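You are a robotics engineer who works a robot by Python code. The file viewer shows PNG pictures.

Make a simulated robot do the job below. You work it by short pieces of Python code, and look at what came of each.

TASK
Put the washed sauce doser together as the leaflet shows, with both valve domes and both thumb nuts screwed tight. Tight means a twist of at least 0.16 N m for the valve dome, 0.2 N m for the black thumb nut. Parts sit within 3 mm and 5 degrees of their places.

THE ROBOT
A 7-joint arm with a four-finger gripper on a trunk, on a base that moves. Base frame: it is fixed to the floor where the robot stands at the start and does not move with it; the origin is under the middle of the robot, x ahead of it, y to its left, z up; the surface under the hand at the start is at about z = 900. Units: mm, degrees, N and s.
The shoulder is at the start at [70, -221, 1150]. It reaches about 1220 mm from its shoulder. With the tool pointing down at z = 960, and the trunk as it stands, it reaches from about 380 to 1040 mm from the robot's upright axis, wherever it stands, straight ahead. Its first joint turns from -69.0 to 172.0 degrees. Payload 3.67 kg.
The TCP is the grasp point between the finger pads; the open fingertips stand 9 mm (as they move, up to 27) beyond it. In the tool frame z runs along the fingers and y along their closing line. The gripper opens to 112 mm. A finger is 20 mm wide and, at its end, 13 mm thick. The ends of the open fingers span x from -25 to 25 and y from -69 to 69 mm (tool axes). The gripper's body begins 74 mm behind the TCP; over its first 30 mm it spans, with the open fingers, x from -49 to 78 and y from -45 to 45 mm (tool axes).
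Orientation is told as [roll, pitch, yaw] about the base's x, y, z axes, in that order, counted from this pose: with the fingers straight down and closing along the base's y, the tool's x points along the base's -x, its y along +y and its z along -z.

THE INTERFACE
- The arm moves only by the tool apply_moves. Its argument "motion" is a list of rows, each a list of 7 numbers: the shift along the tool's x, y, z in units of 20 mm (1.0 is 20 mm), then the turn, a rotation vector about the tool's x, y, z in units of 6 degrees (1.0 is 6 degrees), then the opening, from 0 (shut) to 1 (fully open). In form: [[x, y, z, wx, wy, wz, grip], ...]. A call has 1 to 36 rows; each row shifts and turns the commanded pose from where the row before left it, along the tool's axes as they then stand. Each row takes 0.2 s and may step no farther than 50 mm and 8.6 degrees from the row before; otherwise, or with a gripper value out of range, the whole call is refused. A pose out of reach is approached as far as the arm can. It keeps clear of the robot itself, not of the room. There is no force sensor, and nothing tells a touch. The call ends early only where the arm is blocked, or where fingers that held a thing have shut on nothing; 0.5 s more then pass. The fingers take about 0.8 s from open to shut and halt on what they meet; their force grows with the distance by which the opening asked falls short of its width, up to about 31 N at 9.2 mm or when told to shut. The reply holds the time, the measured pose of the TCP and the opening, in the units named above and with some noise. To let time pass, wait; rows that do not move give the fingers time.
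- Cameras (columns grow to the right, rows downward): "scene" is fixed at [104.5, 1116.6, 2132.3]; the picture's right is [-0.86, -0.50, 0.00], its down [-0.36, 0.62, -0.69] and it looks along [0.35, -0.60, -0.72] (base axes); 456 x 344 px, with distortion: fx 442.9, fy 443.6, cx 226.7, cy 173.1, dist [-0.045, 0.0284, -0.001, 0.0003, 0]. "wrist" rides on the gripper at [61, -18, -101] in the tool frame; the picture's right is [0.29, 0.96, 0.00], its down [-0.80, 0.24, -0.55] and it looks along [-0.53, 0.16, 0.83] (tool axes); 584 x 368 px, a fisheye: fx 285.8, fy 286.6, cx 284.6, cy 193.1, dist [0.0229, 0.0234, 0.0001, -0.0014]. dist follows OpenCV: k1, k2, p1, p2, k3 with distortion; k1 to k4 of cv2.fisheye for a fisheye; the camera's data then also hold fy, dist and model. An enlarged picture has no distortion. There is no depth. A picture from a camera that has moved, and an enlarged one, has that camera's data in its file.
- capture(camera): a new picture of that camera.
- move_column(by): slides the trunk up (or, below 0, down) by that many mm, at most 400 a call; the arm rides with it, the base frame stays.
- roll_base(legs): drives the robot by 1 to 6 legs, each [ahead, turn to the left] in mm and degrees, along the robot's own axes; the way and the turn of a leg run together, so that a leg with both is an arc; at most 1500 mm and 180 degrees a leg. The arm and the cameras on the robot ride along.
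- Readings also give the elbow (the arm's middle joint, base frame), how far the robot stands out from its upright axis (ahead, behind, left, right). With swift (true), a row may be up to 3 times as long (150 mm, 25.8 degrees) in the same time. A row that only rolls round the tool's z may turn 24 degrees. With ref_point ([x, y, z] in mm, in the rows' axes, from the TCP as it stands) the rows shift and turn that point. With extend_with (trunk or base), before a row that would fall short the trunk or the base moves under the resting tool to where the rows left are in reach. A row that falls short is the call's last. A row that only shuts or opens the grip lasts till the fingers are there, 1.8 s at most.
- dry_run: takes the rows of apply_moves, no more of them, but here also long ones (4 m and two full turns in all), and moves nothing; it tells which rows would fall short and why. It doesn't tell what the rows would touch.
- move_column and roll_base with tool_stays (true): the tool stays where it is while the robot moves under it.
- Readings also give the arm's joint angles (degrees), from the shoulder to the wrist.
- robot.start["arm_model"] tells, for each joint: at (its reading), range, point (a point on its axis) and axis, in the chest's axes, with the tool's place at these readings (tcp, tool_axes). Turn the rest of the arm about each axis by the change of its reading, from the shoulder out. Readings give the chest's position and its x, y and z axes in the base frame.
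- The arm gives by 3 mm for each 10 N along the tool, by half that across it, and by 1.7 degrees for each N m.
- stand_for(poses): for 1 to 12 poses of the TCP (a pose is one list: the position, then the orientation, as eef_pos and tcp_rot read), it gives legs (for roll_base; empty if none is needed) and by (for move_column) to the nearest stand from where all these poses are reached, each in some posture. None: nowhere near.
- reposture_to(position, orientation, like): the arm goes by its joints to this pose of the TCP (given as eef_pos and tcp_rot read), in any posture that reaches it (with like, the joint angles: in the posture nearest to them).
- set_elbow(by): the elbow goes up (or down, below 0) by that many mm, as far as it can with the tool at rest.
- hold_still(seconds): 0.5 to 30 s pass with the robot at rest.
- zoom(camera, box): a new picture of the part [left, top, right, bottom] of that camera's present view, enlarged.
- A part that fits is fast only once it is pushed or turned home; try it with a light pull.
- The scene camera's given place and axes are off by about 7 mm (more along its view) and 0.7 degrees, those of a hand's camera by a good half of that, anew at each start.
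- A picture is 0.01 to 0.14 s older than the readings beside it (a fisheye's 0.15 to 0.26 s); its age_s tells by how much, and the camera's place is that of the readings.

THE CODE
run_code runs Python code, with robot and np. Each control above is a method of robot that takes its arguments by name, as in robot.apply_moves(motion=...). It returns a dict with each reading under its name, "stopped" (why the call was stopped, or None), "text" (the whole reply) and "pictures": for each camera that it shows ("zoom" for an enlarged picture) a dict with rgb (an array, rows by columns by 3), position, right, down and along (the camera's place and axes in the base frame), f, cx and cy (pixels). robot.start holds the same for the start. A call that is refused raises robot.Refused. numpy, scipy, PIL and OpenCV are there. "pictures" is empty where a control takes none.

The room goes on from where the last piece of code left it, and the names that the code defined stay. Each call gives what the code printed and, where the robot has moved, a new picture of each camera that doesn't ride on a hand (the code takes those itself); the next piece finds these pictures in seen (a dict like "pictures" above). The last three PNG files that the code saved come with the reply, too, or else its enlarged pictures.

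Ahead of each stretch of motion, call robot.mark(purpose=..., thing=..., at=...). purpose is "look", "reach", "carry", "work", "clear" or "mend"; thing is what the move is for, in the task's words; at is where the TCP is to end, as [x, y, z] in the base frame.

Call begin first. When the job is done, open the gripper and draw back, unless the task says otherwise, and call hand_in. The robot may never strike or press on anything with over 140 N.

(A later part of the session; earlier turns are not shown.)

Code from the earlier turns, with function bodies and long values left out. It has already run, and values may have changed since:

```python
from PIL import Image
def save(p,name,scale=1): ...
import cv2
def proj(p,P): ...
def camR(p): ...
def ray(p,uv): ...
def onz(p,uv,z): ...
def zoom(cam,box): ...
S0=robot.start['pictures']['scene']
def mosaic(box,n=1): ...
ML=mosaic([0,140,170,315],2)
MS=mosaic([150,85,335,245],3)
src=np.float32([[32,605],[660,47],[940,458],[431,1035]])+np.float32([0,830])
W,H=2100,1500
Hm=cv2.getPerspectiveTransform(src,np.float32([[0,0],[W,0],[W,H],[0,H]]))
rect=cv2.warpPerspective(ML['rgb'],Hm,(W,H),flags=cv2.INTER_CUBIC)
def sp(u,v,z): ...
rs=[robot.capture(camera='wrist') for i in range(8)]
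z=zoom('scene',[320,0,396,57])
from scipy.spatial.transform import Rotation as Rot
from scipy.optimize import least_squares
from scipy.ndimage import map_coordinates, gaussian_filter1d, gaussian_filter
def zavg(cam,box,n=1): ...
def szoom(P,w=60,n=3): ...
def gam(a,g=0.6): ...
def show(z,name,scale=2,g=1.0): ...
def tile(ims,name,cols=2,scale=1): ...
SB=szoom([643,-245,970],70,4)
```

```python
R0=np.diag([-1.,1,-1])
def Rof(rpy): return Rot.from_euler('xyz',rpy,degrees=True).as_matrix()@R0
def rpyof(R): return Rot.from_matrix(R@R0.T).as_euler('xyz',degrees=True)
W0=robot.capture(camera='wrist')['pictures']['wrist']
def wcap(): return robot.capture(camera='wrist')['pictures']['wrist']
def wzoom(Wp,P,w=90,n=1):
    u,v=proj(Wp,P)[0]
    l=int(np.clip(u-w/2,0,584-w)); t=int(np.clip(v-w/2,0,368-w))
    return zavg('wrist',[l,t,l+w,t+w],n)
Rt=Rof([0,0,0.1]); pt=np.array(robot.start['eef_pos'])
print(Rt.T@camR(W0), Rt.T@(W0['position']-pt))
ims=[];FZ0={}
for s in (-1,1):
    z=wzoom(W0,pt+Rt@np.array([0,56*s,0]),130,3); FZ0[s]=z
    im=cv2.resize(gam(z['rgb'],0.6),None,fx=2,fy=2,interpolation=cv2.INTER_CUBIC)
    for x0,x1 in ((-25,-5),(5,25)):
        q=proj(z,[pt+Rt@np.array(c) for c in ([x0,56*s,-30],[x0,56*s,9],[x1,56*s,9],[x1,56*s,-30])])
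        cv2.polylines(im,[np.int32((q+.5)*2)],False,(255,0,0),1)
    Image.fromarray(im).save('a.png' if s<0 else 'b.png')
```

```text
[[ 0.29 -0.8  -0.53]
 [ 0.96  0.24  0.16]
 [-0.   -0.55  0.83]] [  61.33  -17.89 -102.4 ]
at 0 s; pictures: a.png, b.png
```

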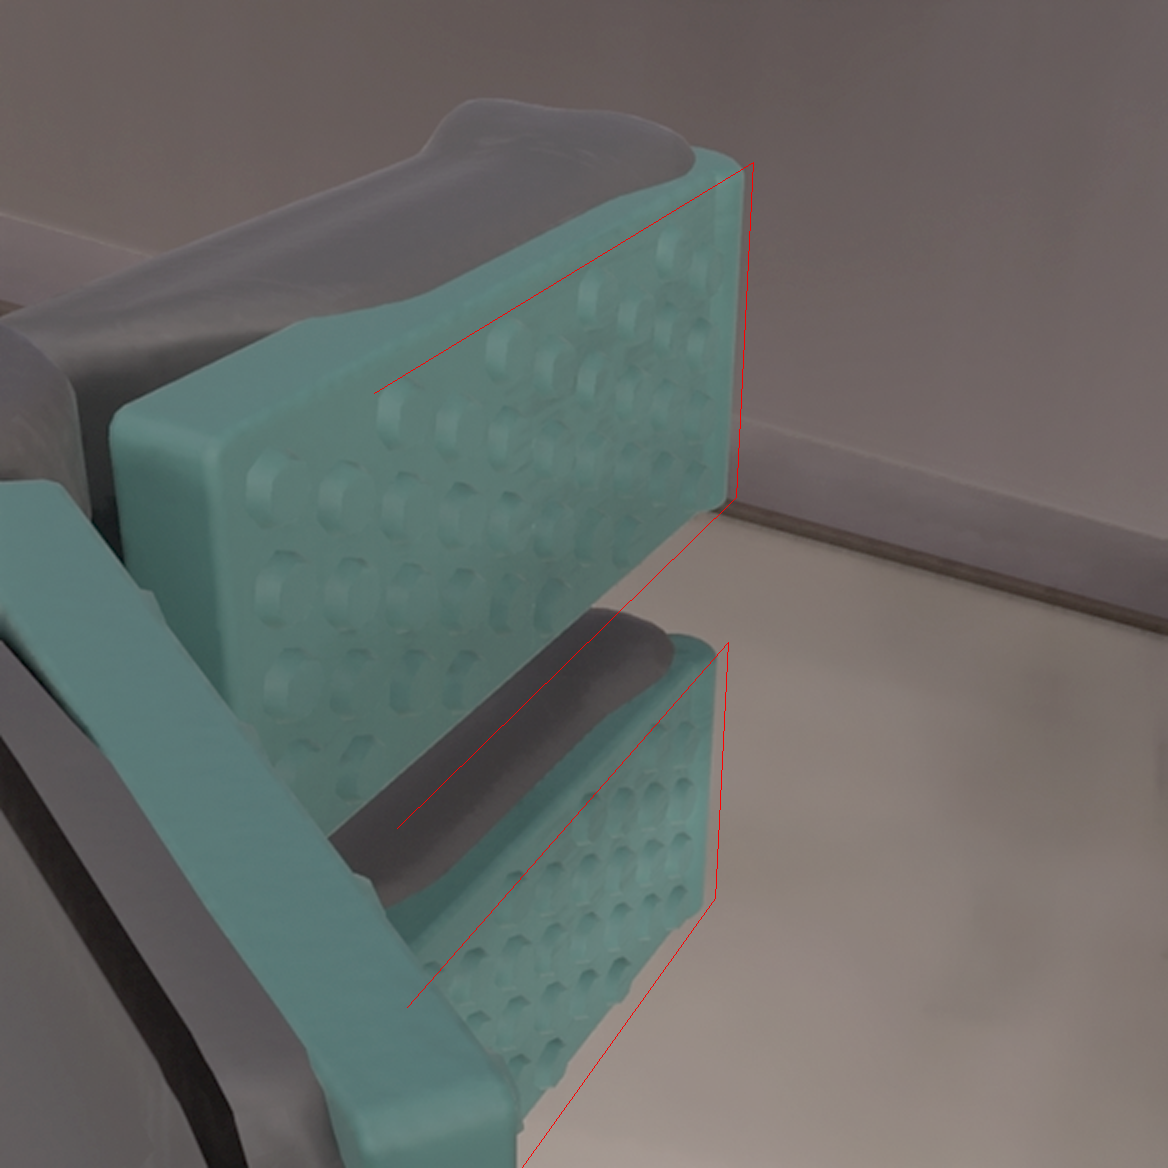

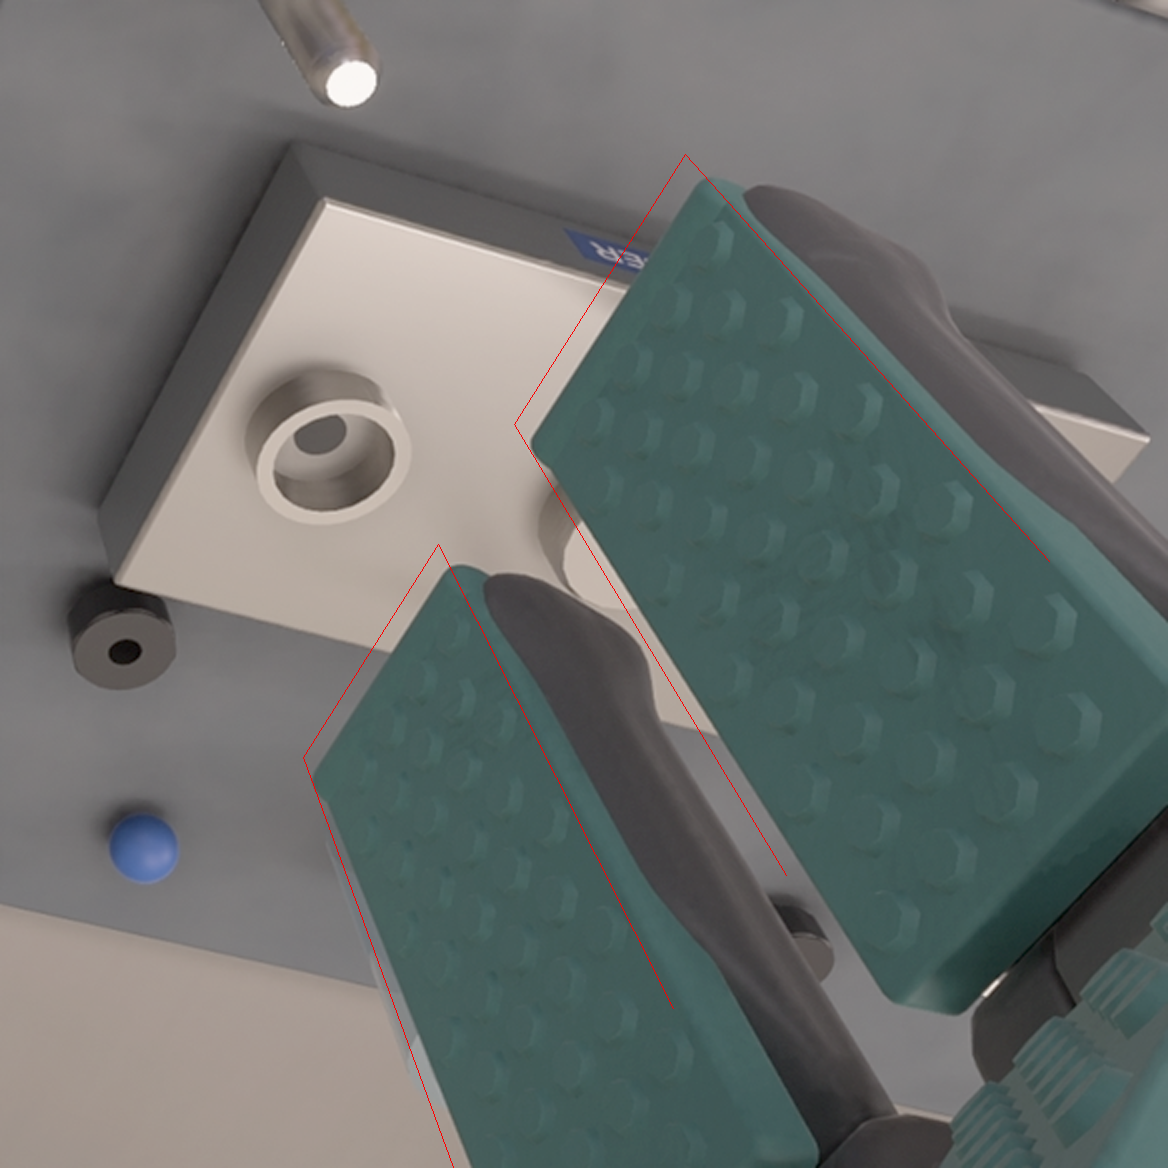

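```python
def samp(z,P):
    uv=proj(z,P.reshape(-1,3))
    a=np.sqrt(z['rgb'].astype(float)/255)*255
    out=np.stack([map_coordinates(a[...,c],[uv[:,1],uv[:,0]],order=1,mode='nearest') for c in range(3)],-1)
    return out.reshape(P.shape[:-1]+(3,))
def topview(z,c,half=25,N=400):
    g=np.linspace(half,-half,N); X,Y=np.meshgrid(g,g,indexing='ij')
    P=np.stack([c[0]+X,c[1]+Y,np.full_like(X,c[2])],-1)
    return np.ascontiguousarray(samp(z,P).astype(np.uint8))   # up=+x, left=+y
def fitcirc(z,c,r,search=6,dr=1.0,arc=None,sign=0):
    # circle in the horizontal plane c[2]; coarse search then edge refinement
    c=np.array(c,float); half=r+search+dr+3; N=int(2*half/0.15)|1; 
    T=topview(z,c,half,N).astype(np.float32); px=2*half/(N-1)
    Tb=cv2.GaussianBlur(T,(0,0),0.3/px)
    gx=-np.gradient(Tb,axis=0); gy=-np.gradient(Tb,axis=1)
    A=np.linspace(0,2*np.pi,90,endpoint=False) if arc is None else np.radians(np.concatenate([np.arange(a,b,3.) for a,b in arc]))
    n=int(search/px); best=(-1,)
    for rr in np.arange(r-dr,r+dr+.01,0.2):
        S=np.zeros((2*n+1,2*n+1))
        for a in A:
            i=int(round(N//2-rr*np.cos(a)/px)); j=int(round(N//2-rr*np.sin(a)/px))
            g=gx[i-n:i+n+1,j-n:j+n+1]*np.cos(a)+gy[i-n:i+n+1,j-n:j+n+1]*np.sin(a)
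            S+=np.sqrt(np.linalg.norm(g,axis=-1) if sign==0 else np.maximum(sign*g.mean(-1),0))
        k=np.unravel_index(S.argmax(),S.shape)
        if S[k]>best[0]: best=(S[k],c[0]-(k[0]-n)*px,c[1]-(k[1]-n)*px,rr)
    x=np.array(best[1:])
    for it in range(2):
        d=np.arange(-0.9,0.901,0.03)
        P=np.stack([x[0]+np.outer(np.cos(A),x[2]+d),x[1]+np.outer(np.sin(A),x[2]+d),np.full((len(A),len(d)),c[2])],-1)
        g=gaussian_filter1d(samp(z,P)**2/255,4,axis=1,order=1)
        g=np.linalg.norm(g,axis=-1) if sign==0 else sign*g.mean(-1)
        k=g[:,8:-8].argmax(1)+8; E=P[np.arange(len(A)),k,:2]
        o=least_squares(lambda q:np.hypot(E[:,0]-q[0],E[:,1]-q[1])-q[2],x,loss='cauchy',f_scale=0.06); x=o.x
    h2=r+7; V=topview(z,[x[0],x[1],c[2]],h2,300); s=299/(2*h2)
    for e,f in zip(E,o.fun): cv2.circle(V,(int(round(149.5-(e[1]-x[1])*s)),int(round(149.5-(e[0]-x[0])*s))),1,(0,255,0) if abs(f)<.15 else (255,0,0),-1)
    return np.array([x[0],x[1],c[2]]),x[2],np.mean(np.abs(o.fun)<.15),V
F=dict(seat1=[749.4,-44.8,923,12],seat2=[803.2,314.9,923,12],nut1=[776,-98.8,915,12],nut2=[724.9,-328.3,915,12],ring=[582.1,18.8,915,26],w1=[568.9,224.4,910,9],w2=[568.5,294.1,910,9],p1=[643.6,-168.6,936,16],p2=[643.5,-325.8,936,16],boss=[642.7,-245.1,940,6],plate=[748.7,233.6,911,6.5])
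F['ph1']=list(sp(227,576,911))+[4.5];F['ph2']=list(sp(270,671,911))+[4.5]
F['pist']=list(sp(965,172,921))+[17];F['stand']=list(sp(650,504,913))+[15]
F['p1i']=F['p1'][:3]+[12.5];F['p2i']=F['p2'][:3]+[12.5];F['tube']=[768,-213.7,979.6,22]
F={k:np.array(v,float) for k,v in F.items()}
OBS={}; VIEWS={'S':S0}; ZS={}
def addobs(view,name,z,c,r):
    d=c-z['position']; OBS[view,name]=(camR(z).T@d/np.linalg.norm(d), r/np.linalg.norm(d))
ims=[]
for k,v in F.items():
    z=szoom(v[:3],40,5); ZS['S',k]=z
    c,r,q,V=fitcirc(z,v[:3],v[3],2.5,1.4); print(k,c,round(r,2),round(q,2)); cv2.putText(V,k,(5,20),0,.7,(255,255,0),2); ims.append(V); addobs('S',k,z,c,r)
tile(ims,'a.png',6)
VIEWS['W0']=W0; ims=[]
for k in ['nut2','p2','p2i','pist','ring','stand','w2','plate']:
    v=F[k]; z=wzoom(W0,v[:3],70,3); ZS['W0',k]=z
    c,r,q,V=fitcirc(z,v[:3],v[3],16,1.4); print(k,c,round(r,2),round(q,2),c-v[:3]); cv2.putText(V,k,(5,20),0,.7,(255,255,0),2); ims.append(V); addobs('W0',k,z,c,r)
tile(ims,'b.png',4)
```

```text
seat1 [750.32 -46.05 923.  ] 13.13 0.86
seat2 [803.16 314.91 923.  ] 13.09 0.96
nut1 [776.31 -99.29 915.  ] 13.51 0.4
nut2 [ 724.73 -329.56  915.  ] 13.45 0.4
ring [582.1   19.49 915.  ] 28.11 0.94
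w1 [568.66 224.41 910.  ] 10.08 0.98
w2 [568.43 294.5  910.  ] 10.08 0.99
p1 [ 641.59 -169.39  936.  ] 15.03 0.24
p2 [ 642.75 -327.92  936.  ] 14.99 0.3
boss [ 642.77 -245.91  940.  ] 7.0 0.83
plate [748.54 233.66 911.  ] 7.18 0.96
ph1 [781.44 207.35 911.  ] 4.78 0.96
ph2 [715.62 260.3  911.  ] 4.77 0.93
pist [ 530.98 -382.77  921.  ] 18.42 0.3
stand [580.35  20.62 913.  ] 16.05 0.89
p1i [ 643.76 -169.8   936.  ] 13.52 0.84
p2i [ 644.32 -328.55  936.  ] 13.53 0.52
tube [ 766.82 -216.91  979.6 ] 22.55 0.33
nut2 [ 712.46 -312.55  915.  ] 11.32 0.26 [-12.44  15.75   0.  ]
p2 [ 627.83 -319.55  936.  ] 16.58 0.28 [-15.67   6.25   0.  ]
p2i [ 631.45 -311.52  936.  ] 11.45 0.21 [-12.05  14.28   0.  ]
pist [ 522.52 -370.87  921.  ] 18.36 0.44 [-9.96 14.87  0.  ]
ring [575.05  34.87 915.  ] 26.36 0.21 [-7.05 16.07  0.  ]
stand [571.72  26.54 913.  ] 13.6 0.23 [-8.58  5.9   0.  ]
w2 [561.93 278.6  910.  ] 6.94 0.38 [ -6.57 -15.5    0.  ]
plate [754.39 218.19 911.  ] 7.46 0.29 [  5.69 -15.41   0.  ]
at 0 s; pictures: a.png, b.png
```

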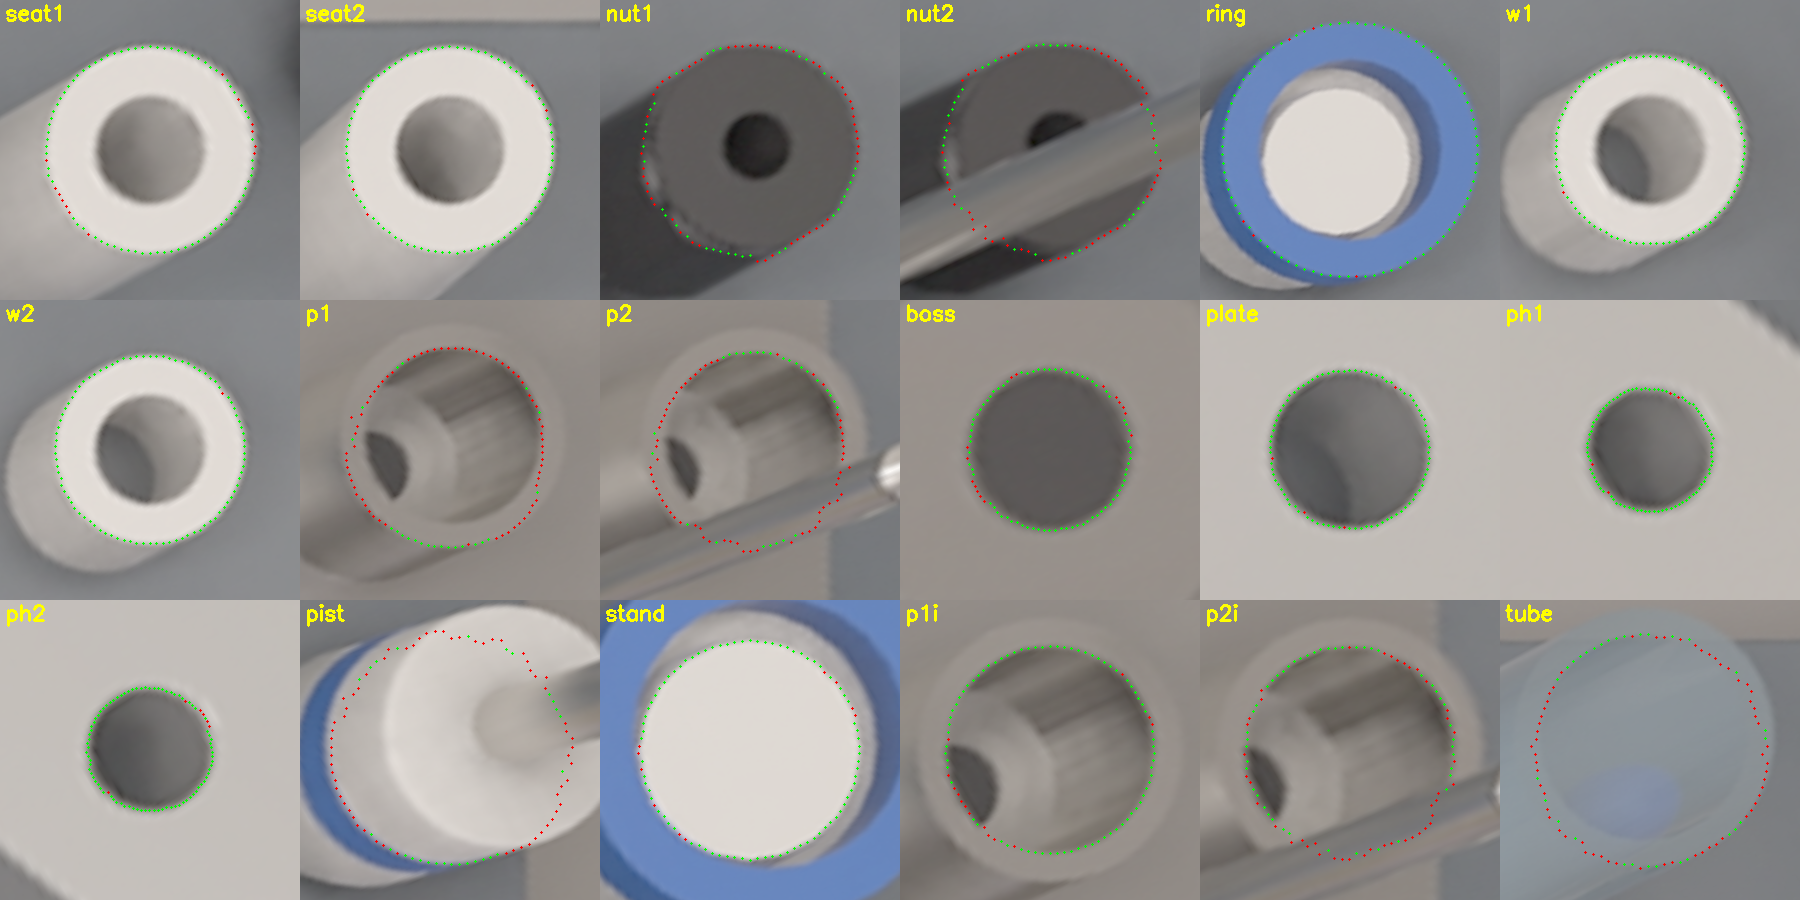

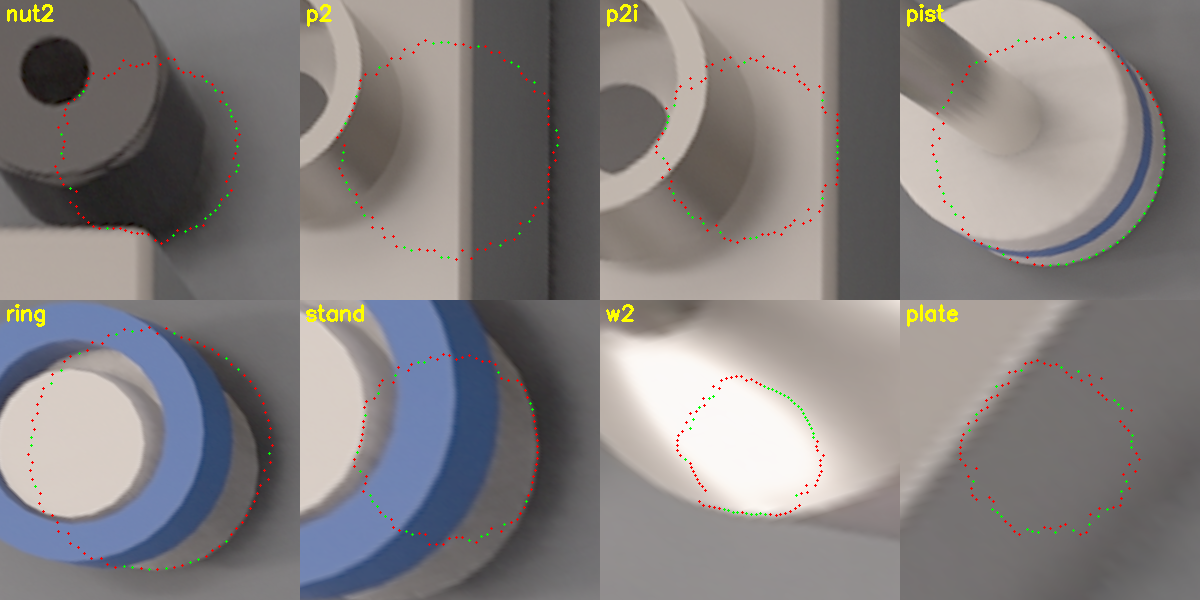

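```python
for k in list(OBS):
    if k[0]=='W0' or k[1] in('p1','p2','pist','tube','nut1','nut2'): del OBS[k]
def addpt(view,name,p,uv): OBS[view,name]=(camR(p).T@ray(p,uv),None)
for k,uv in dict(ball1=(965,362),ball2=(696,502),ring=(1010,415),w2=(1119,450),plate=(1020,537),seat2=(1029,574),p2i=(745,396),matC=(690,198),matD=(566,495),matB=(1156,414),ptop=(748,299)).items(): addpt('W0',k,W0,(uv[0]/2-.25,uv[1]/2-.25))
for k,(u,v,z) in dict(ball1=(769,421,912),ball2=(584,138,912),matB=(507,927,903),matC=(1012,184,903),matD=(613,45,903),ptop=(982,69,1009)).items(): addpt('S',k,MS,(u+930,v+510)); F[k]=np.r_[sp(u,v,z),3.5]
CAL=dict(S=np.zeros(6),W=np.zeros(6)); VC={}
def campose(view,p=None,cal=None,vc=None):
    cal=cal or CAL; vc=VC if vc is None else vc; p=VIEWS[view] if p is None else p
    c=cal[view[0]]; R=camR(p); pos=p['position']+R@c[:3]; R=R@Rot.from_rotvec(np.radians(c[3:])).as_matrix()
    if view in vc: pos=pos+vc[view][:3]; R=Rot.from_rotvec(np.radians(vc[view][3:])).as_matrix()@R
    return pos,R
def corr(z,view):
    pos,R=campose(view,z); q=dict(z); q.update(position=pos,right=R[:,0],down=R[:,1],along=R[:,2]); return q
SAMEZ=[('matB','matC'),('matC','matD'),('ball1','ball2'),('seat1','seat2'),('w1','w2'),('p1i','p2i'),('plate','ph1'),('plate','ph2')]
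SAMEXY=[]; EXTRA=[]; SIGP,SIGR=0.25,0.04
def BA(verbose=True):
    names=sorted({k[1] for k in OBS}); vs=sorted({k[0] for k in OBS if k[0][0]=='W'})
    x0=np.concatenate([CAL['S'],CAL['W']]+[VC.get(v,np.zeros(6)) for v in vs]+[F[n] for n in names])
    def un(x):
        o=12+6*len(vs)
        return dict(S=x[:6],W=x[6:12]),{v:x[12+6*i:18+6*i] for i,v in enumerate(vs)},{n:x[o+4*i:o+4*i+4] for i,n in enumerate(names)}
    def res(x,lab=False):
        cal,vc,f=un(x); out=[cal['S']/np.array([7,7,12,.7,.7,.7]),cal['W']/np.array([3,3,4,.4,.4,.4])]; L={}
        out+=[vc[v]/np.array([SIGP]*3+[SIGR]*3) for v in vs]
        ps={v:campose(v,None,cal,vc) for v in {k[0] for k in OBS}}
        for (v,n),(d,a) in OBS.items():
            pos,R=ps[v]; e=f[n][:3]-pos; D=np.linalg.norm(e); sg=(0.25 if v[0]=='S' else 0.05+D*0.0003)*(1 if a else 6)
            r=np.r_[e-D*(R@d),(a*D-f[n][3])*(0.7 if v[0]=='S' else 1.5) if a else 0]; L[v,n]=r; r=r/sg
            out.append(r/(1+(r@r)/9)**.25)
        out+=[(f[n]-F[n])/np.array([100,100,100,10]) for n in names]
        out+=[np.array([f[a][2]-f[b][2]])/0.1 for a,b in SAMEZ if a in f and b in f]
        out+=[(f[a][:2]-f[b][:2])/0.1 for a,b in SAMEXY if a in f and b in f]
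        out+=[g(cal,vc,f) for g in EXTRA]
        return L if lab else np.concatenate(out)
    o=least_squares(res,x0,method='lm'); cal,vc,f=un(o.x)
    sd=un(np.sqrt(np.diag(np.linalg.inv(o.jac.T@o.jac))))
    L=res(o.x,True); CAL.update(cal); VC.update(vc); F.update(f)
    if verbose:
        print('cost',o.cost,'\nS',cal['S'],sd[0]['S'],'\nW',cal['W'],sd[0]['W'])
        for v in vs: print(v,vc[v])
        for n in names: print(n,f[n],sd[2][n][:3],sum(k[1]==n for k in OBS))
        print('big res',{k:r.round(1).tolist() for k,r in L.items() if np.abs(r).max()>.5})
BA()
```

```text
cost 3.0093531847617094 
S [ 0.02 -1.19 -0.39 -0.38  0.04  0.18] [ 6.42  6.38 11.34  0.2   0.24  0.33] 
W [-0.12 -0.07  0.32  0.29 -0.23 -0.2 ] [2.98 2.94 3.86 0.31 0.3  0.24]
W0 [ 0. -0. -0. -0.  0.  0.]
ball1 [538.92 -72.4  914.59   3.5 ] [4.56 4.11 5.87] 2
ball2 [ 781.46 -272.42  914.59    3.5 ] [5.49 4.05 5.88] 2
boss [ 636.82 -239.45  931.61    7.  ] [28.45 71.84 63.71] 1
matB [497.8  354.39 899.75   3.5 ] [5.58 5.67 6.34] 2
matC [ 496.37 -398.9   899.75    3.5 ] [4.18 3.42 6.34] 2
matD [ 823.62 -401.8   899.75    3.5 ] [6.04 4.25 6.34] 2
p1i [ 630.56 -145.48  944.96   13.32] [4.68 3.69 5.78] 1
p2i [ 630.18 -300.69  944.96   13.33] [4.57 3.54 5.78] 2
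ph1 [772.19 219.39 913.49   4.75] [6.04 5.47 6.45] 1
ph2 [707.21 271.83 913.49   4.74] [5.79 5.51 6.45] 1
plate [739.71 245.45 913.49   7.13] [5.9  5.48 6.45] 2
ptop [ 524.85 -368.96 1010.52    3.5 ] [4.03 3.3  5.56] 2
ring [573.07  34.93 918.34  27.87] [4.73 4.36 5.79] 2
seat1 [739.4  -30.03 926.1   13.01] [5.31 5.09 6.67] 1
seat2 [794.07 326.07 926.1   13.  ] [6.41 5.94 6.66] 2
stand [575.13  27.29 906.48  16.04] [27.77 63.67 71.67] 1
w1 [561.32 236.21 912.02  10.02] [5.2  5.25 6.42] 1
w2 [561.48 305.56 912.02  10.02] [5.37 5.47 6.42] 2
big res {('W0', 'w2'): [-1.2, -0.0, -0.4, 0.0], ('W0', 'seat2'): [-1.3, 0.2, -0.9, 0.0], ('W0', 'p2i'): [1.0, -0.1, 0.5, 0.0], ('W0', 'matB'): [1.7, -0.1, 0.1, 0.0], ('S', 'matB'): [-0.9, 0.1, -0.3, 0.0], ('S', 'matC'): [0.6, -0.3, 0.6, 0.0]}
at 0 s; pictures: none, as the robot has not moved
```

```python
FO={}  # per-feature fit options
def measure(view,names,search=3,dr=0.6,fn='a.png',minq=0.45,n=2,reuse=True,cols=6):
    ims=[]
    for k in names:
        v=F[k]; Wc=corr(VIEWS[view],view)
        if not(reuse and (view,k) in ZS):
            if view[0]=='S':
                u=proj(Wc,v[:3])[0]; l=int(u[0]-20);t=int(u[1]-15); ZS[view,k]=zavg('scene',[l,t,l+40,t+30],5)
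            else:
                u=proj(Wc,v[:3])[0]
                if not(5<u[0]<579 and 5<u[1]<363): print(k,'out of view'); continue
                D=np.linalg.norm(v[:3]-Wc['position']); ZS[view,k]=wzoom(Wc,v[:3],int(np.clip(2*(v[3]+search+8)/D*286,70,200)),n)
        z=corr(ZS[view,k],view)
        c,r,q,V=fitcirc(z,v[:3],v[3],search,dr,**FO.get(k,{})); ok=q>=minq
        print(k,c,round(r,2),round(q,2),(c-v[:3])[:2],'' if ok else 'REJ'); cv2.putText(V,k,(5,20),0,.7,(255,255,0) if ok else (255,0,0),2); ims.append(V)
        if ok: addobs(view,k,z,c,r)
    if ims: tile(ims,fn,min(cols,len(ims)))
MSc=corr(MS,'S')
def sp(u,v,z): return onz(corr(MS,'S'),(u+930,v+510),z)
F['boss']=np.r_[(F['p1i'][:2]+F['p2i'][:2])/2,947,7]
F['stand']=np.r_[sp(650,504,916),16]
F['p1']=np.r_[F['p1i'][:3],17];F['p2']=np.r_[F['p2i'][:3],17]
F['nut1']=np.r_[sp(476,292,918),4.2];F['nut2']=np.r_[onz(corr(W0,'W0'),(691.5/2-.25,450/2-.25),918),4.2]
F['pist']=np.r_[F['ptop'][:2],922,18.5]
F['rod1']=np.r_[sp(700,80,1042),2.5];F['rod2']=np.r_[sp(814,118,1042),2.5]
F['d1']=np.r_[sp(281,417,970),5.5];F['d2']=np.r_[sp(563,602,970),5.5]
F['tube']=np.r_[sp(568,132,982),23.5];F['tubei']=np.r_[sp(568,132,982),19]
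F['s1i']=np.r_[F['seat1'][:3],6.8];F['s2i']=np.r_[F['seat2'][:3],6.8]
for k in ('nut1','nut2','pist','tube'): ZS.pop(('S',k),None)
measure('S',['p1','p2','nut1','pist','rod1','rod2','d1','d2','tube','tubei','s1i','s2i','ptop'],3,1.0,'a.png')
measure('W0',['nut2','p2','p2i','pist','ptop','ring','stand','w2','plate','ph1','ph2','seat2','d2'],5,0.8,'b.png',reuse=False)
```

```text
p1 [ 630.58 -145.52  944.96] 16.92 0.68 [ 0.02 -0.04] 
p2 [ 630.22 -300.68  944.96] 16.85 0.54 [0.04 0.01] 
nut1 [765.36 -83.46 918.  ] 4.24 0.91 [ 0.24 -0.44] 
pist [ 524.87 -372.28  922.  ] 19.21 0.73 [ 0.02 -3.33] 
rod1 [ 669.07 -218.19 1042.  ] 2.11 0.41 [-3.2   3.41] REJ
rod2 [ 586.16 -219.24 1042.  ] 0.89 0.69 [-2.84  3.01] 
d1 [785.29 130.66 970.  ] 5.49 0.88 [ 0.24 -0.95] 
d2 [558.86 179.87 970.  ] 5.49 0.99 [-0.04 -0.46] 
tube [ 757.26 -197.53  982.  ] 24.79 0.62 [ 0.52 -0.99] 
tubei [ 757.29 -197.47  982.  ] 19.73 0.57 [ 0.55 -0.92] 
s1i [739.38 -30.04 926.1 ] 6.84 0.92 [-0.02 -0.01] 
s2i [794.05 326.09 926.1 ] 6.86 0.94 [-0.03  0.01] 
ptop [ 524.11 -369.39 1010.52] 3.91 0.68 [-0.74 -0.43] 
nut2 [ 716.91 -306.09  918.  ] 4.32 1.0 [1.25 2.1 ] 
p2 [ 633.05 -297.26  944.96] 17.13 0.97 [2.87 3.43] 
p2i [ 633.05 -297.26  944.96] 13.49 0.94 [2.87 3.43] 
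pist [ 525.7  -367.27  922.  ] 19.52 0.81 [0.85 1.69] 
ptop [ 525.93 -367.21 1010.52] 4.06 1.0 [1.08 1.75] 
ring [574.42  38.37 918.34] 27.98 0.73 [1.34 3.44] 
stand [572.33  41.3  916.  ] 16.99 0.41 [0.9  5.54] REJ
w2 [562.42 307.83 912.02] 10.0 0.64 [0.94 2.28] 
plate [741.47 246.96 913.49] 7.09 0.66 [1.77 1.51] 
ph1 [774.18 220.66 913.49] 4.67 0.58 [1.99 1.27] 
ph2 [708.86 273.3  913.49] 4.71 0.63 [1.65 1.47] 
seat2 [796.08 330.45 926.1 ] 12.98 0.53 [2.01 4.38] 
d2 [557.76 178.17 970.  ] 5.61 0.29 [-1.15 -2.15] REJ
at 0 s; pictures: a.png, b.png
```

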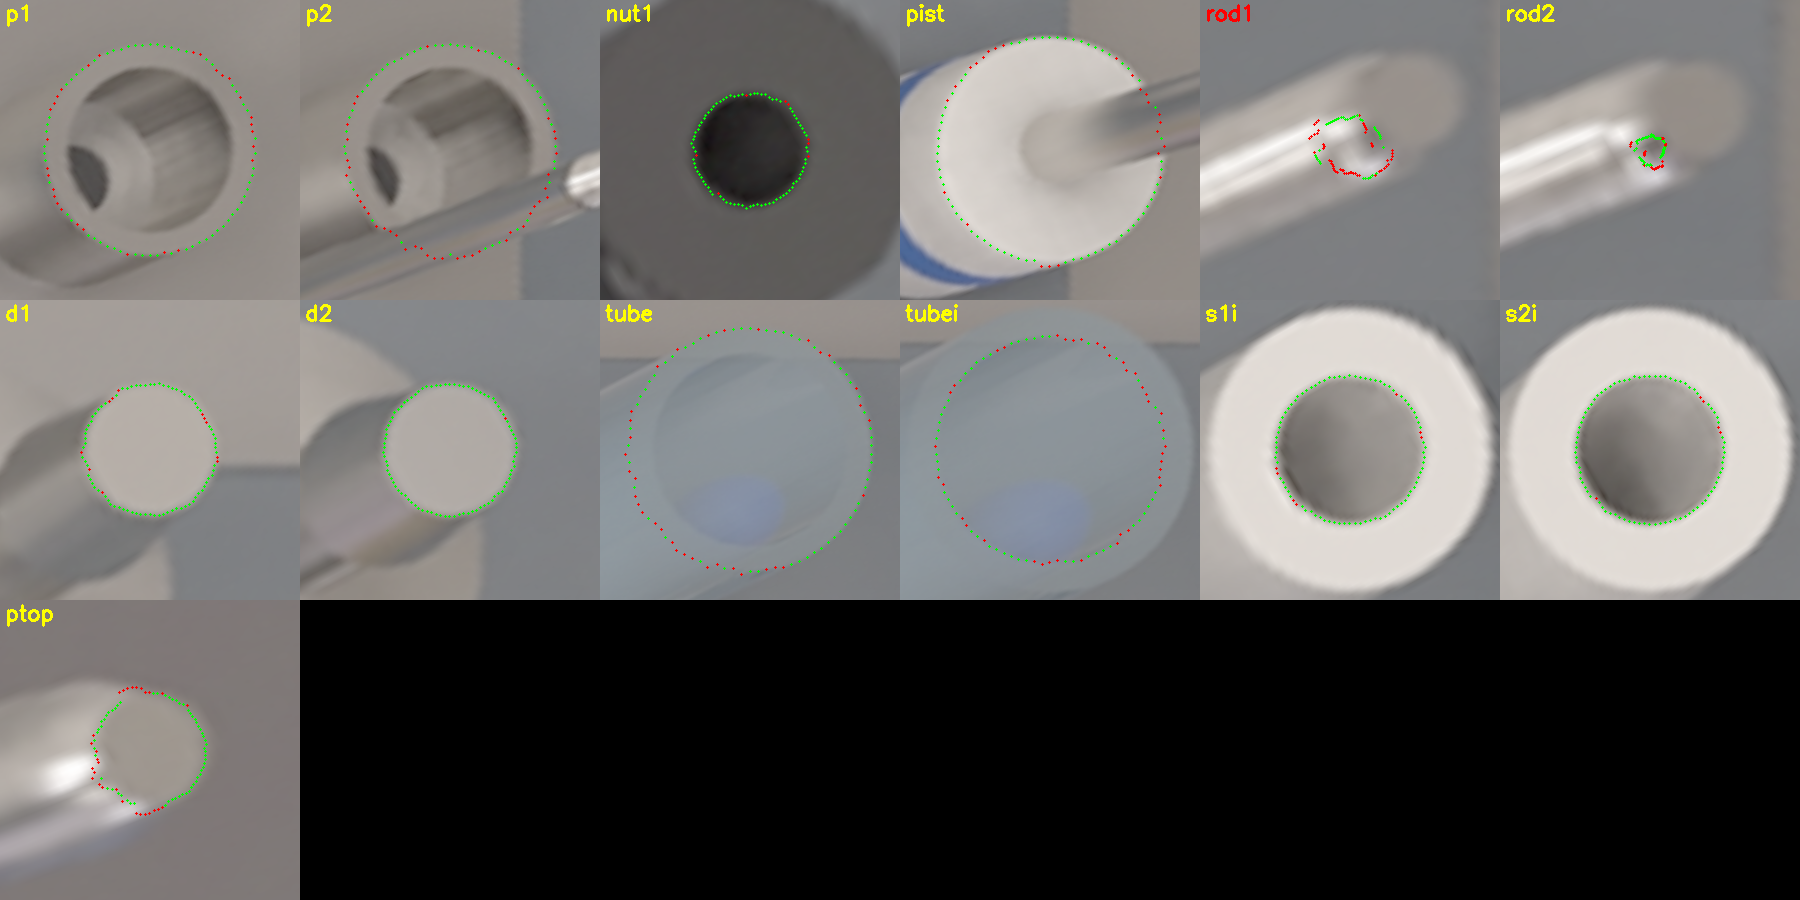

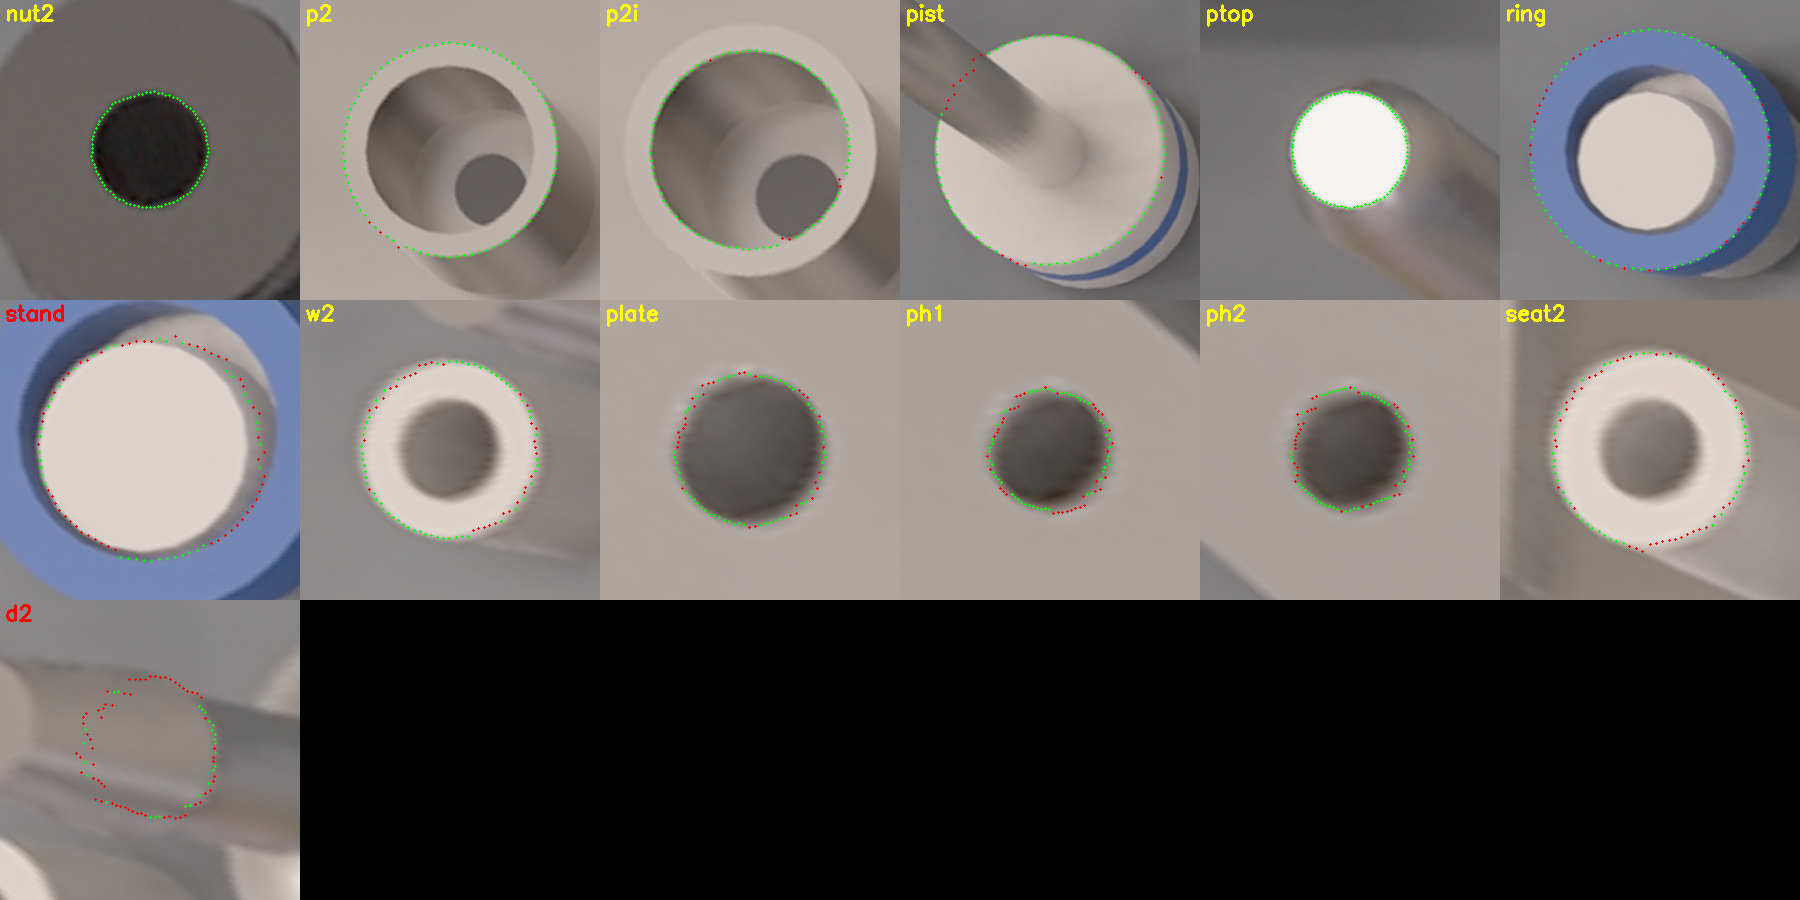

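```python
for k in [('S','rod2'),('S','stand')]+[(v,n) for v in('S','W0') for n in('matB','matC','matD')]: OBS.pop(k,None)
SAMEZ+= [('p1','p1i'),('p2','p2i'),('tube','tubei'),('s1i','seat1'),('s2i','seat2'),('nut1','nut2'),('d1','d2'),('rod1','rod2')]
SAMEXY+=[('p1','p1i'),('p2','p2i'),('tube','tubei'),('s1i','seat1'),('s2i','seat2'),('pist','ptop')]
EXTRA.append(lambda cal,vc,f:(f['boss'][:2]-(f['p1'][:2]+f['p2'][:2])/2)/0.1)
BA()
CMD=dict(p=np.array([478.5,-500.6,1233.6]),R=Rof([0,0,0]),g=112.)
LOG=[]
def rows_from(poses,p=None,R=None):
    p=CMD['p'] if p is None else p; R=CMD['R'] if R is None else R; rows=[]
    for q,Q,g in poses:
        rows.append([float(x) for x in np.r_[R.T@(q-p)/20,np.degrees(Rot.from_matrix(R.T@Q).as_rotvec())/6,np.clip(g/112,0,1)]]); p,R=q,Q
    return rows
def plan(wps,v=42,acc=14,vend=None,rad=40,w=7.5):
    # wps: list of (pos, rpy or yaw or None, grip or None); rounded corners, smooth speed
    S=[np.r_[CMD['p'],CMD.get('rpy',rpyof(CMD['R'])),CMD['g']]]
    for p,o,g in wps:
        o=S[-1][3:6] if o is None else ([0,0,o] if np.isscalar(o) else o)
        S.append(np.r_[p,o,S[-1][6] if g is None else g])
    S=np.array(S,float); D=[S[0]]
    for i in range(1,len(S)-1):
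        l0=np.linalg.norm(S[i,:3]-S[i-1,:3])+1e-6; l1=np.linalg.norm(S[i+1,:3]-S[i,:3])+1e-6; r=min(rad,l0*.5,l1*.5)
        a=S[i]+(S[i-1]-S[i])*r/l0; b=S[i]+(S[i+1]-S[i])*r/l1
        D+=[(1-t)**2*a+2*t*(1-t)*S[i]+t*t*b for t in np.linspace(0,1,12)]
    D=np.array(D+[S[-1]]); d=np.diff(D,axis=0)
    s=np.r_[0,np.cumsum(np.maximum(np.linalg.norm(d[:,:3],axis=1),np.linalg.norm(d[:,3:6],axis=1)*v/w)+1e-6)]
    dec=acc if vend is None else vend
    for n in range(1,200):
        st=np.minimum(v,np.minimum(acc*(np.arange(n)+1),dec*(n-np.arange(n))))
        if st.sum()>=s[-1]: break
    t=np.cumsum(st)*s[-1]/st.sum(); X=np.stack([np.interp(t,s,D[:,k]) for k in range(7)],1)
    return [(x[:3],Rof(x[3:6]),x[6]) for x in X]
def report(r):
    global LAST
    LAST=r; LOG.append((CMD['p'].copy(),CMD['R'].copy(),{k:v for k,v in r.items() if k!='pictures'}))
    print('t',r['time'],'stop',r['stopped'],'cmd',CMD['p'],rpyof(CMD['R']),'| eef',r['eef_pos'],r['tcp_rot'],'d',np.array(r['eef_pos'])-CMD['p'],'grip',r['grip_width'],'J',r['joint angles'])
def run(poses):
    r=robot.apply_moves(motion=rows_from(poses)); CMD.update(p=np.array(poses[-1][0]),R=poses[-1][1],g=poses[-1][2]); report(r)
    if r['stopped']: print(r['text'])
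    return r
def go(wps,**k): return run(plan(wps,**k))
def dry(wps,**k): print(robot.dry_run(motion=rows_from(plan(wps,**k)))['text'])
NV=[0]; VR={'W0':robot.start}; VCMD={}
def newview():
    NV[0]+=1; n='W%d'%NV[0]; VIEWS[n]=wcap(); VR[n]=LAST; VCMD[n]=dict(CMD); return n
print(robot.dry_run(motion=rows_from([(np.array(p,float),Rof([0,0,y]),50) for p,y in [([605,-272,1130],0),([740,-30,990],0),([740,-30,930],0),([632,-143,1000],0),([795,328,1000],0),([795,328,930],0),([632,-298,1000],0)]]))['text'])
robot.mark(purpose='reach',thing='first valve seat',at=[740,-29,935])
r=go([([605,-272,1130],0,None)]); print(r['text']); print(r['pictures'].keys())
v=newview(); show(VIEWS[v],'a.png'); print(VIEWS[v]['position'],camR(VIEWS[v]))
```

```text
cost 2.1386518043402893 
S [-0.1  -2.66 -2.91 -0.28  0.03  0.19] [ 6.07  5.67 10.71  0.18  0.19  0.25] 
W [ 0.22 -0.41  0.82  0.03 -0.06 -0.16] [2.96 2.9  3.75 0.16 0.18 0.22]
W0 [-0.  0. -0. -0. -0.  0.]
ball1 [539.41 -73.55 919.84   3.5 ] [3.66 4.17 4.74] 2
ball2 [ 780.95 -272.08  919.85    3.5 ] [4.31 3.89 4.74] 2
boss [ 630.42 -221.43  953.96    6.9 ] [3.6  3.43 4.58] 1
d1 [787.29 128.23 973.43   5.5 ] [30.08 43.4  50.89] 1
d2 [560.43 177.76 973.43   5.49] [20.2  41.25 50.89] 1
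nut1 [767.47 -86.38 921.54   4.25] [27.2  49.29 49.54] 1
nut2 [ 716.51 -304.86  921.54    4.3 ] [35.95 25.9  49.54] 1
p1 [ 630.53 -143.86  952.82   16.88] [3.65 3.54 4.57] 1
p1i [ 630.53 -143.85  952.82   13.29] [3.65 3.54 4.57] 1
p2 [ 630.32 -299.01  952.82   16.83] [3.59 3.39 4.57] 2
p2i [ 630.32 -299.01  952.82   13.26] [3.59 3.39 4.57] 2
ph1 [772.76 219.02 919.44   4.67] [4.45 5.26 4.78] 2
ph2 [707.78 271.47 919.42   4.7 ] [4.36 5.39 4.78] 2
pist [ 524.59 -368.52  931.46   19.1 ] [3.36 3.21 4.74] 2
plate [740.24 245.12 919.43   7.07] [4.4  5.32 4.78] 2
ptop [ 524.61 -368.52 1017.45    3.97] [3.35 3.2  4.35] 2
ring [573.64  35.03 924.68  27.73] [3.68 4.29 4.53] 2
s1i [739.45 -29.26 933.33   6.82] [3.92 4.69 4.85] 1
s2i [793.73 326.59 933.33   6.85] [4.71 5.75 4.84] 1
seat1 [739.46 -29.26 933.33  12.99] [3.92 4.69 4.85] 1
seat2 [793.73 326.59 933.33  12.91] [4.71 5.75 4.84] 2
tube [ 758.36 -198.61  987.44   24.79] [24.85 49.65 43.37] 1
tubei [ 758.37 -198.61  987.44   19.73] [24.85 49.65 43.37] 1
w1 [562.03 235.85 917.75  10.01] [4.01 5.16 4.73] 1
w2 [562.1  305.21 917.75   9.96] [4.17 5.41 4.73] 2
big res {('W0', 'ball1'): [0.3, 0.4, 0.5, 0.0], ('W0', 'ball2'): [0.8, -0.6, 0.3, 0.0], ('S', 'ball2'): [-1.0, 0.8, -1.5, 0.0]}
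every row is in reach
t 2.3 stop None cmd [ 605. -272. 1130.] [0. 0. 0.] | eef [603.5, -270.3, 1130.9] [-0.1, 0.1, 0.1] d [-1.5  1.7  0.9] grip 112.0 J [163.7, -14.2, -16.0, 118.7, 22.8, -51.2, -26.7]
time: 2.3
eef_pos: [603.5, -270.3, 1130.9]
tcp_rot: [-0.1, 0.1, 0.1]
grip_width: 112.0
joint angles: [163.7, -14.2, -16.0, 118.7, 22.8, -51.2, -26.7]
elbow: [246.1, -101.8, 1628.4]
joints allow a turn about the tool's z of: [0.0, -220.0]
trunk travel left (down, up): [-598.0, 242.0]
robot x, y, heading: [-1.9, -0.3, -0.1]
stands out: [673.0, 280.0, 300.0, 348.0]
chest position: [0.3, -0.1, 1149.0]
chest axes: [[1.0, 0.0, -0.0001], [0.0, 1.0, 0.0], [0.0001, 0.0, 1.0]]
dict_keys([])
[ 543.6 -288.1 1231.9] [[-0.29  0.8   0.53]
 [ 0.96  0.24  0.16]
 [ 0.    0.55 -0.83]]
at 2 s; pictures: scene, a.png
```

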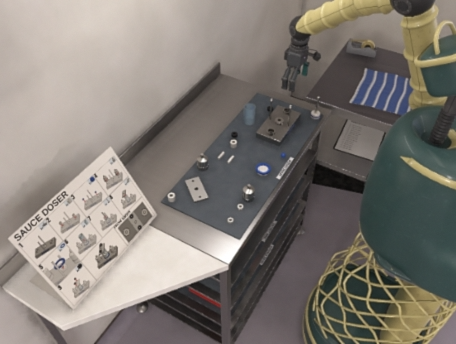

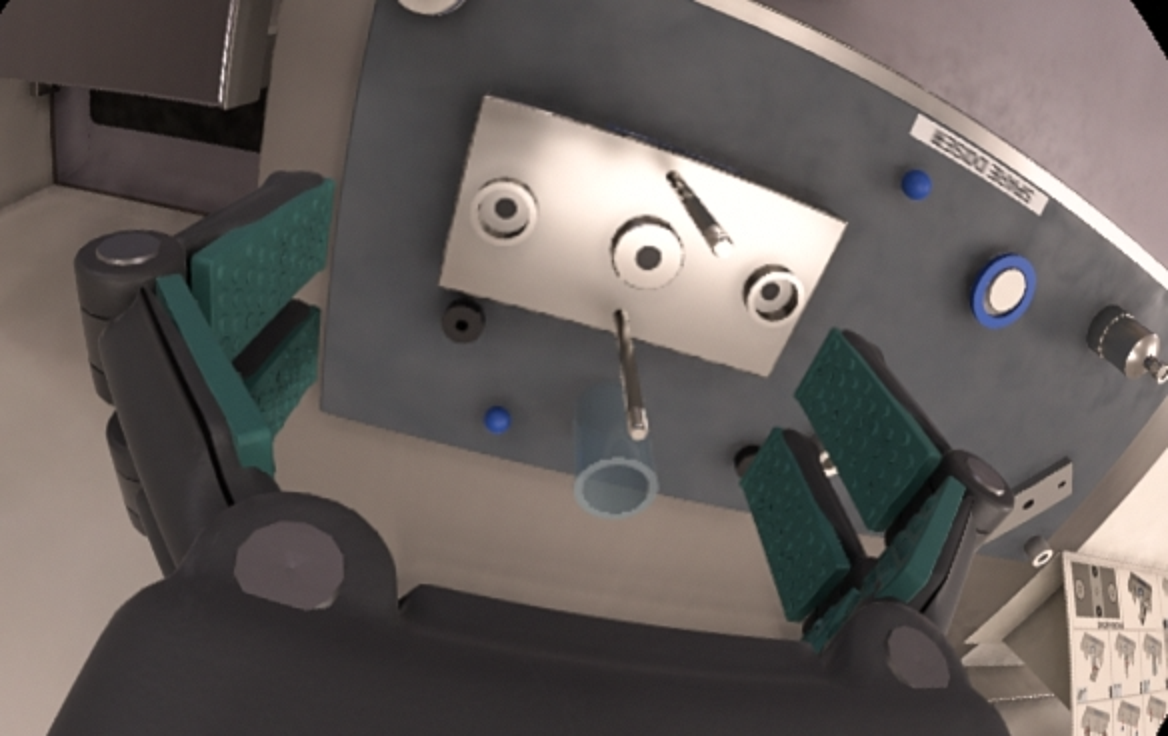

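```python
F['rod1']=np.r_[sp(701,80,1049),2.8];F['rod2']=np.r_[sp(815,118,1049),2.8]
F['bosso']=np.r_[F['boss'][:3],18.5]; F['ringi']=np.r_[F['ring'][:3],19.8]
measure('W1',['p1','p1i','p2','p2i','boss','bosso','nut2','tube','tubei','ring','ringi','rod1','rod2','plate','ph2','seat2'],6,0.9,'a.png')
for a in (60,-60,150,-150):
    print(a,robot.dry_run(motion=[[0,0,0,0,0,a/6,1]])['text'])
show(wzoom(corr(VIEWS['W1'],'W1'),F['rod2'][:3],70,3),'b.png',1.5)
```

```text
p1 [ 632.56 -141.63  952.82] 16.85 0.97 [2.03 2.22] 
p1i [ 632.57 -141.64  952.82] 13.26 0.94 [2.05 2.21] 
p2 [ 631.6  -296.4   952.82] 16.8 0.96 [1.28 2.61] 
p2i [ 631.6  -296.4   952.82] 13.24 0.98 [1.28 2.61] 
boss [ 632.12 -219.02  953.96] 6.92 1.0 [1.7  2.41] 
bosso [ 632.05 -219.07  953.96] 17.6 0.92 [1.63 2.36] 
nut2 [ 716.89 -305.44  921.54] 4.35 0.99 [ 0.37 -0.58] 
tube [ 760.69 -194.09  987.44] 24.97 0.98 [2.33 4.52] 
tubei [ 760.71 -194.1   987.44] 19.87 0.97 [2.35 4.5 ] 
ring [576.28  38.   924.68] 27.84 0.99 [2.63 2.97] 
ringi [576.28  38.01 924.68] 19.74 0.93 [2.63 2.98] 
rod1 [ 673.7  -219.46 1049.  ] 2.98 1.0 [1.83 1.52] 
rod2 [ 590.38 -219.02 1049.  ] 2.98 1.0 [1.68 2.48] 
plate [744.25 249.09 919.43] 7.1 0.84 [4.01 3.97] 
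ph2 [711.79 275.73 919.42] 4.74 0.88 [4.01 4.26] 
seat2 [798.46 331.4  933.33] 13.03 0.78 [4.73 4.81] 
60 every row is in reach
-60 every row is in reach
150 every row is in reach
-150 every row is in reach
at 2 s; pictures: scene, a.png, b.png
```

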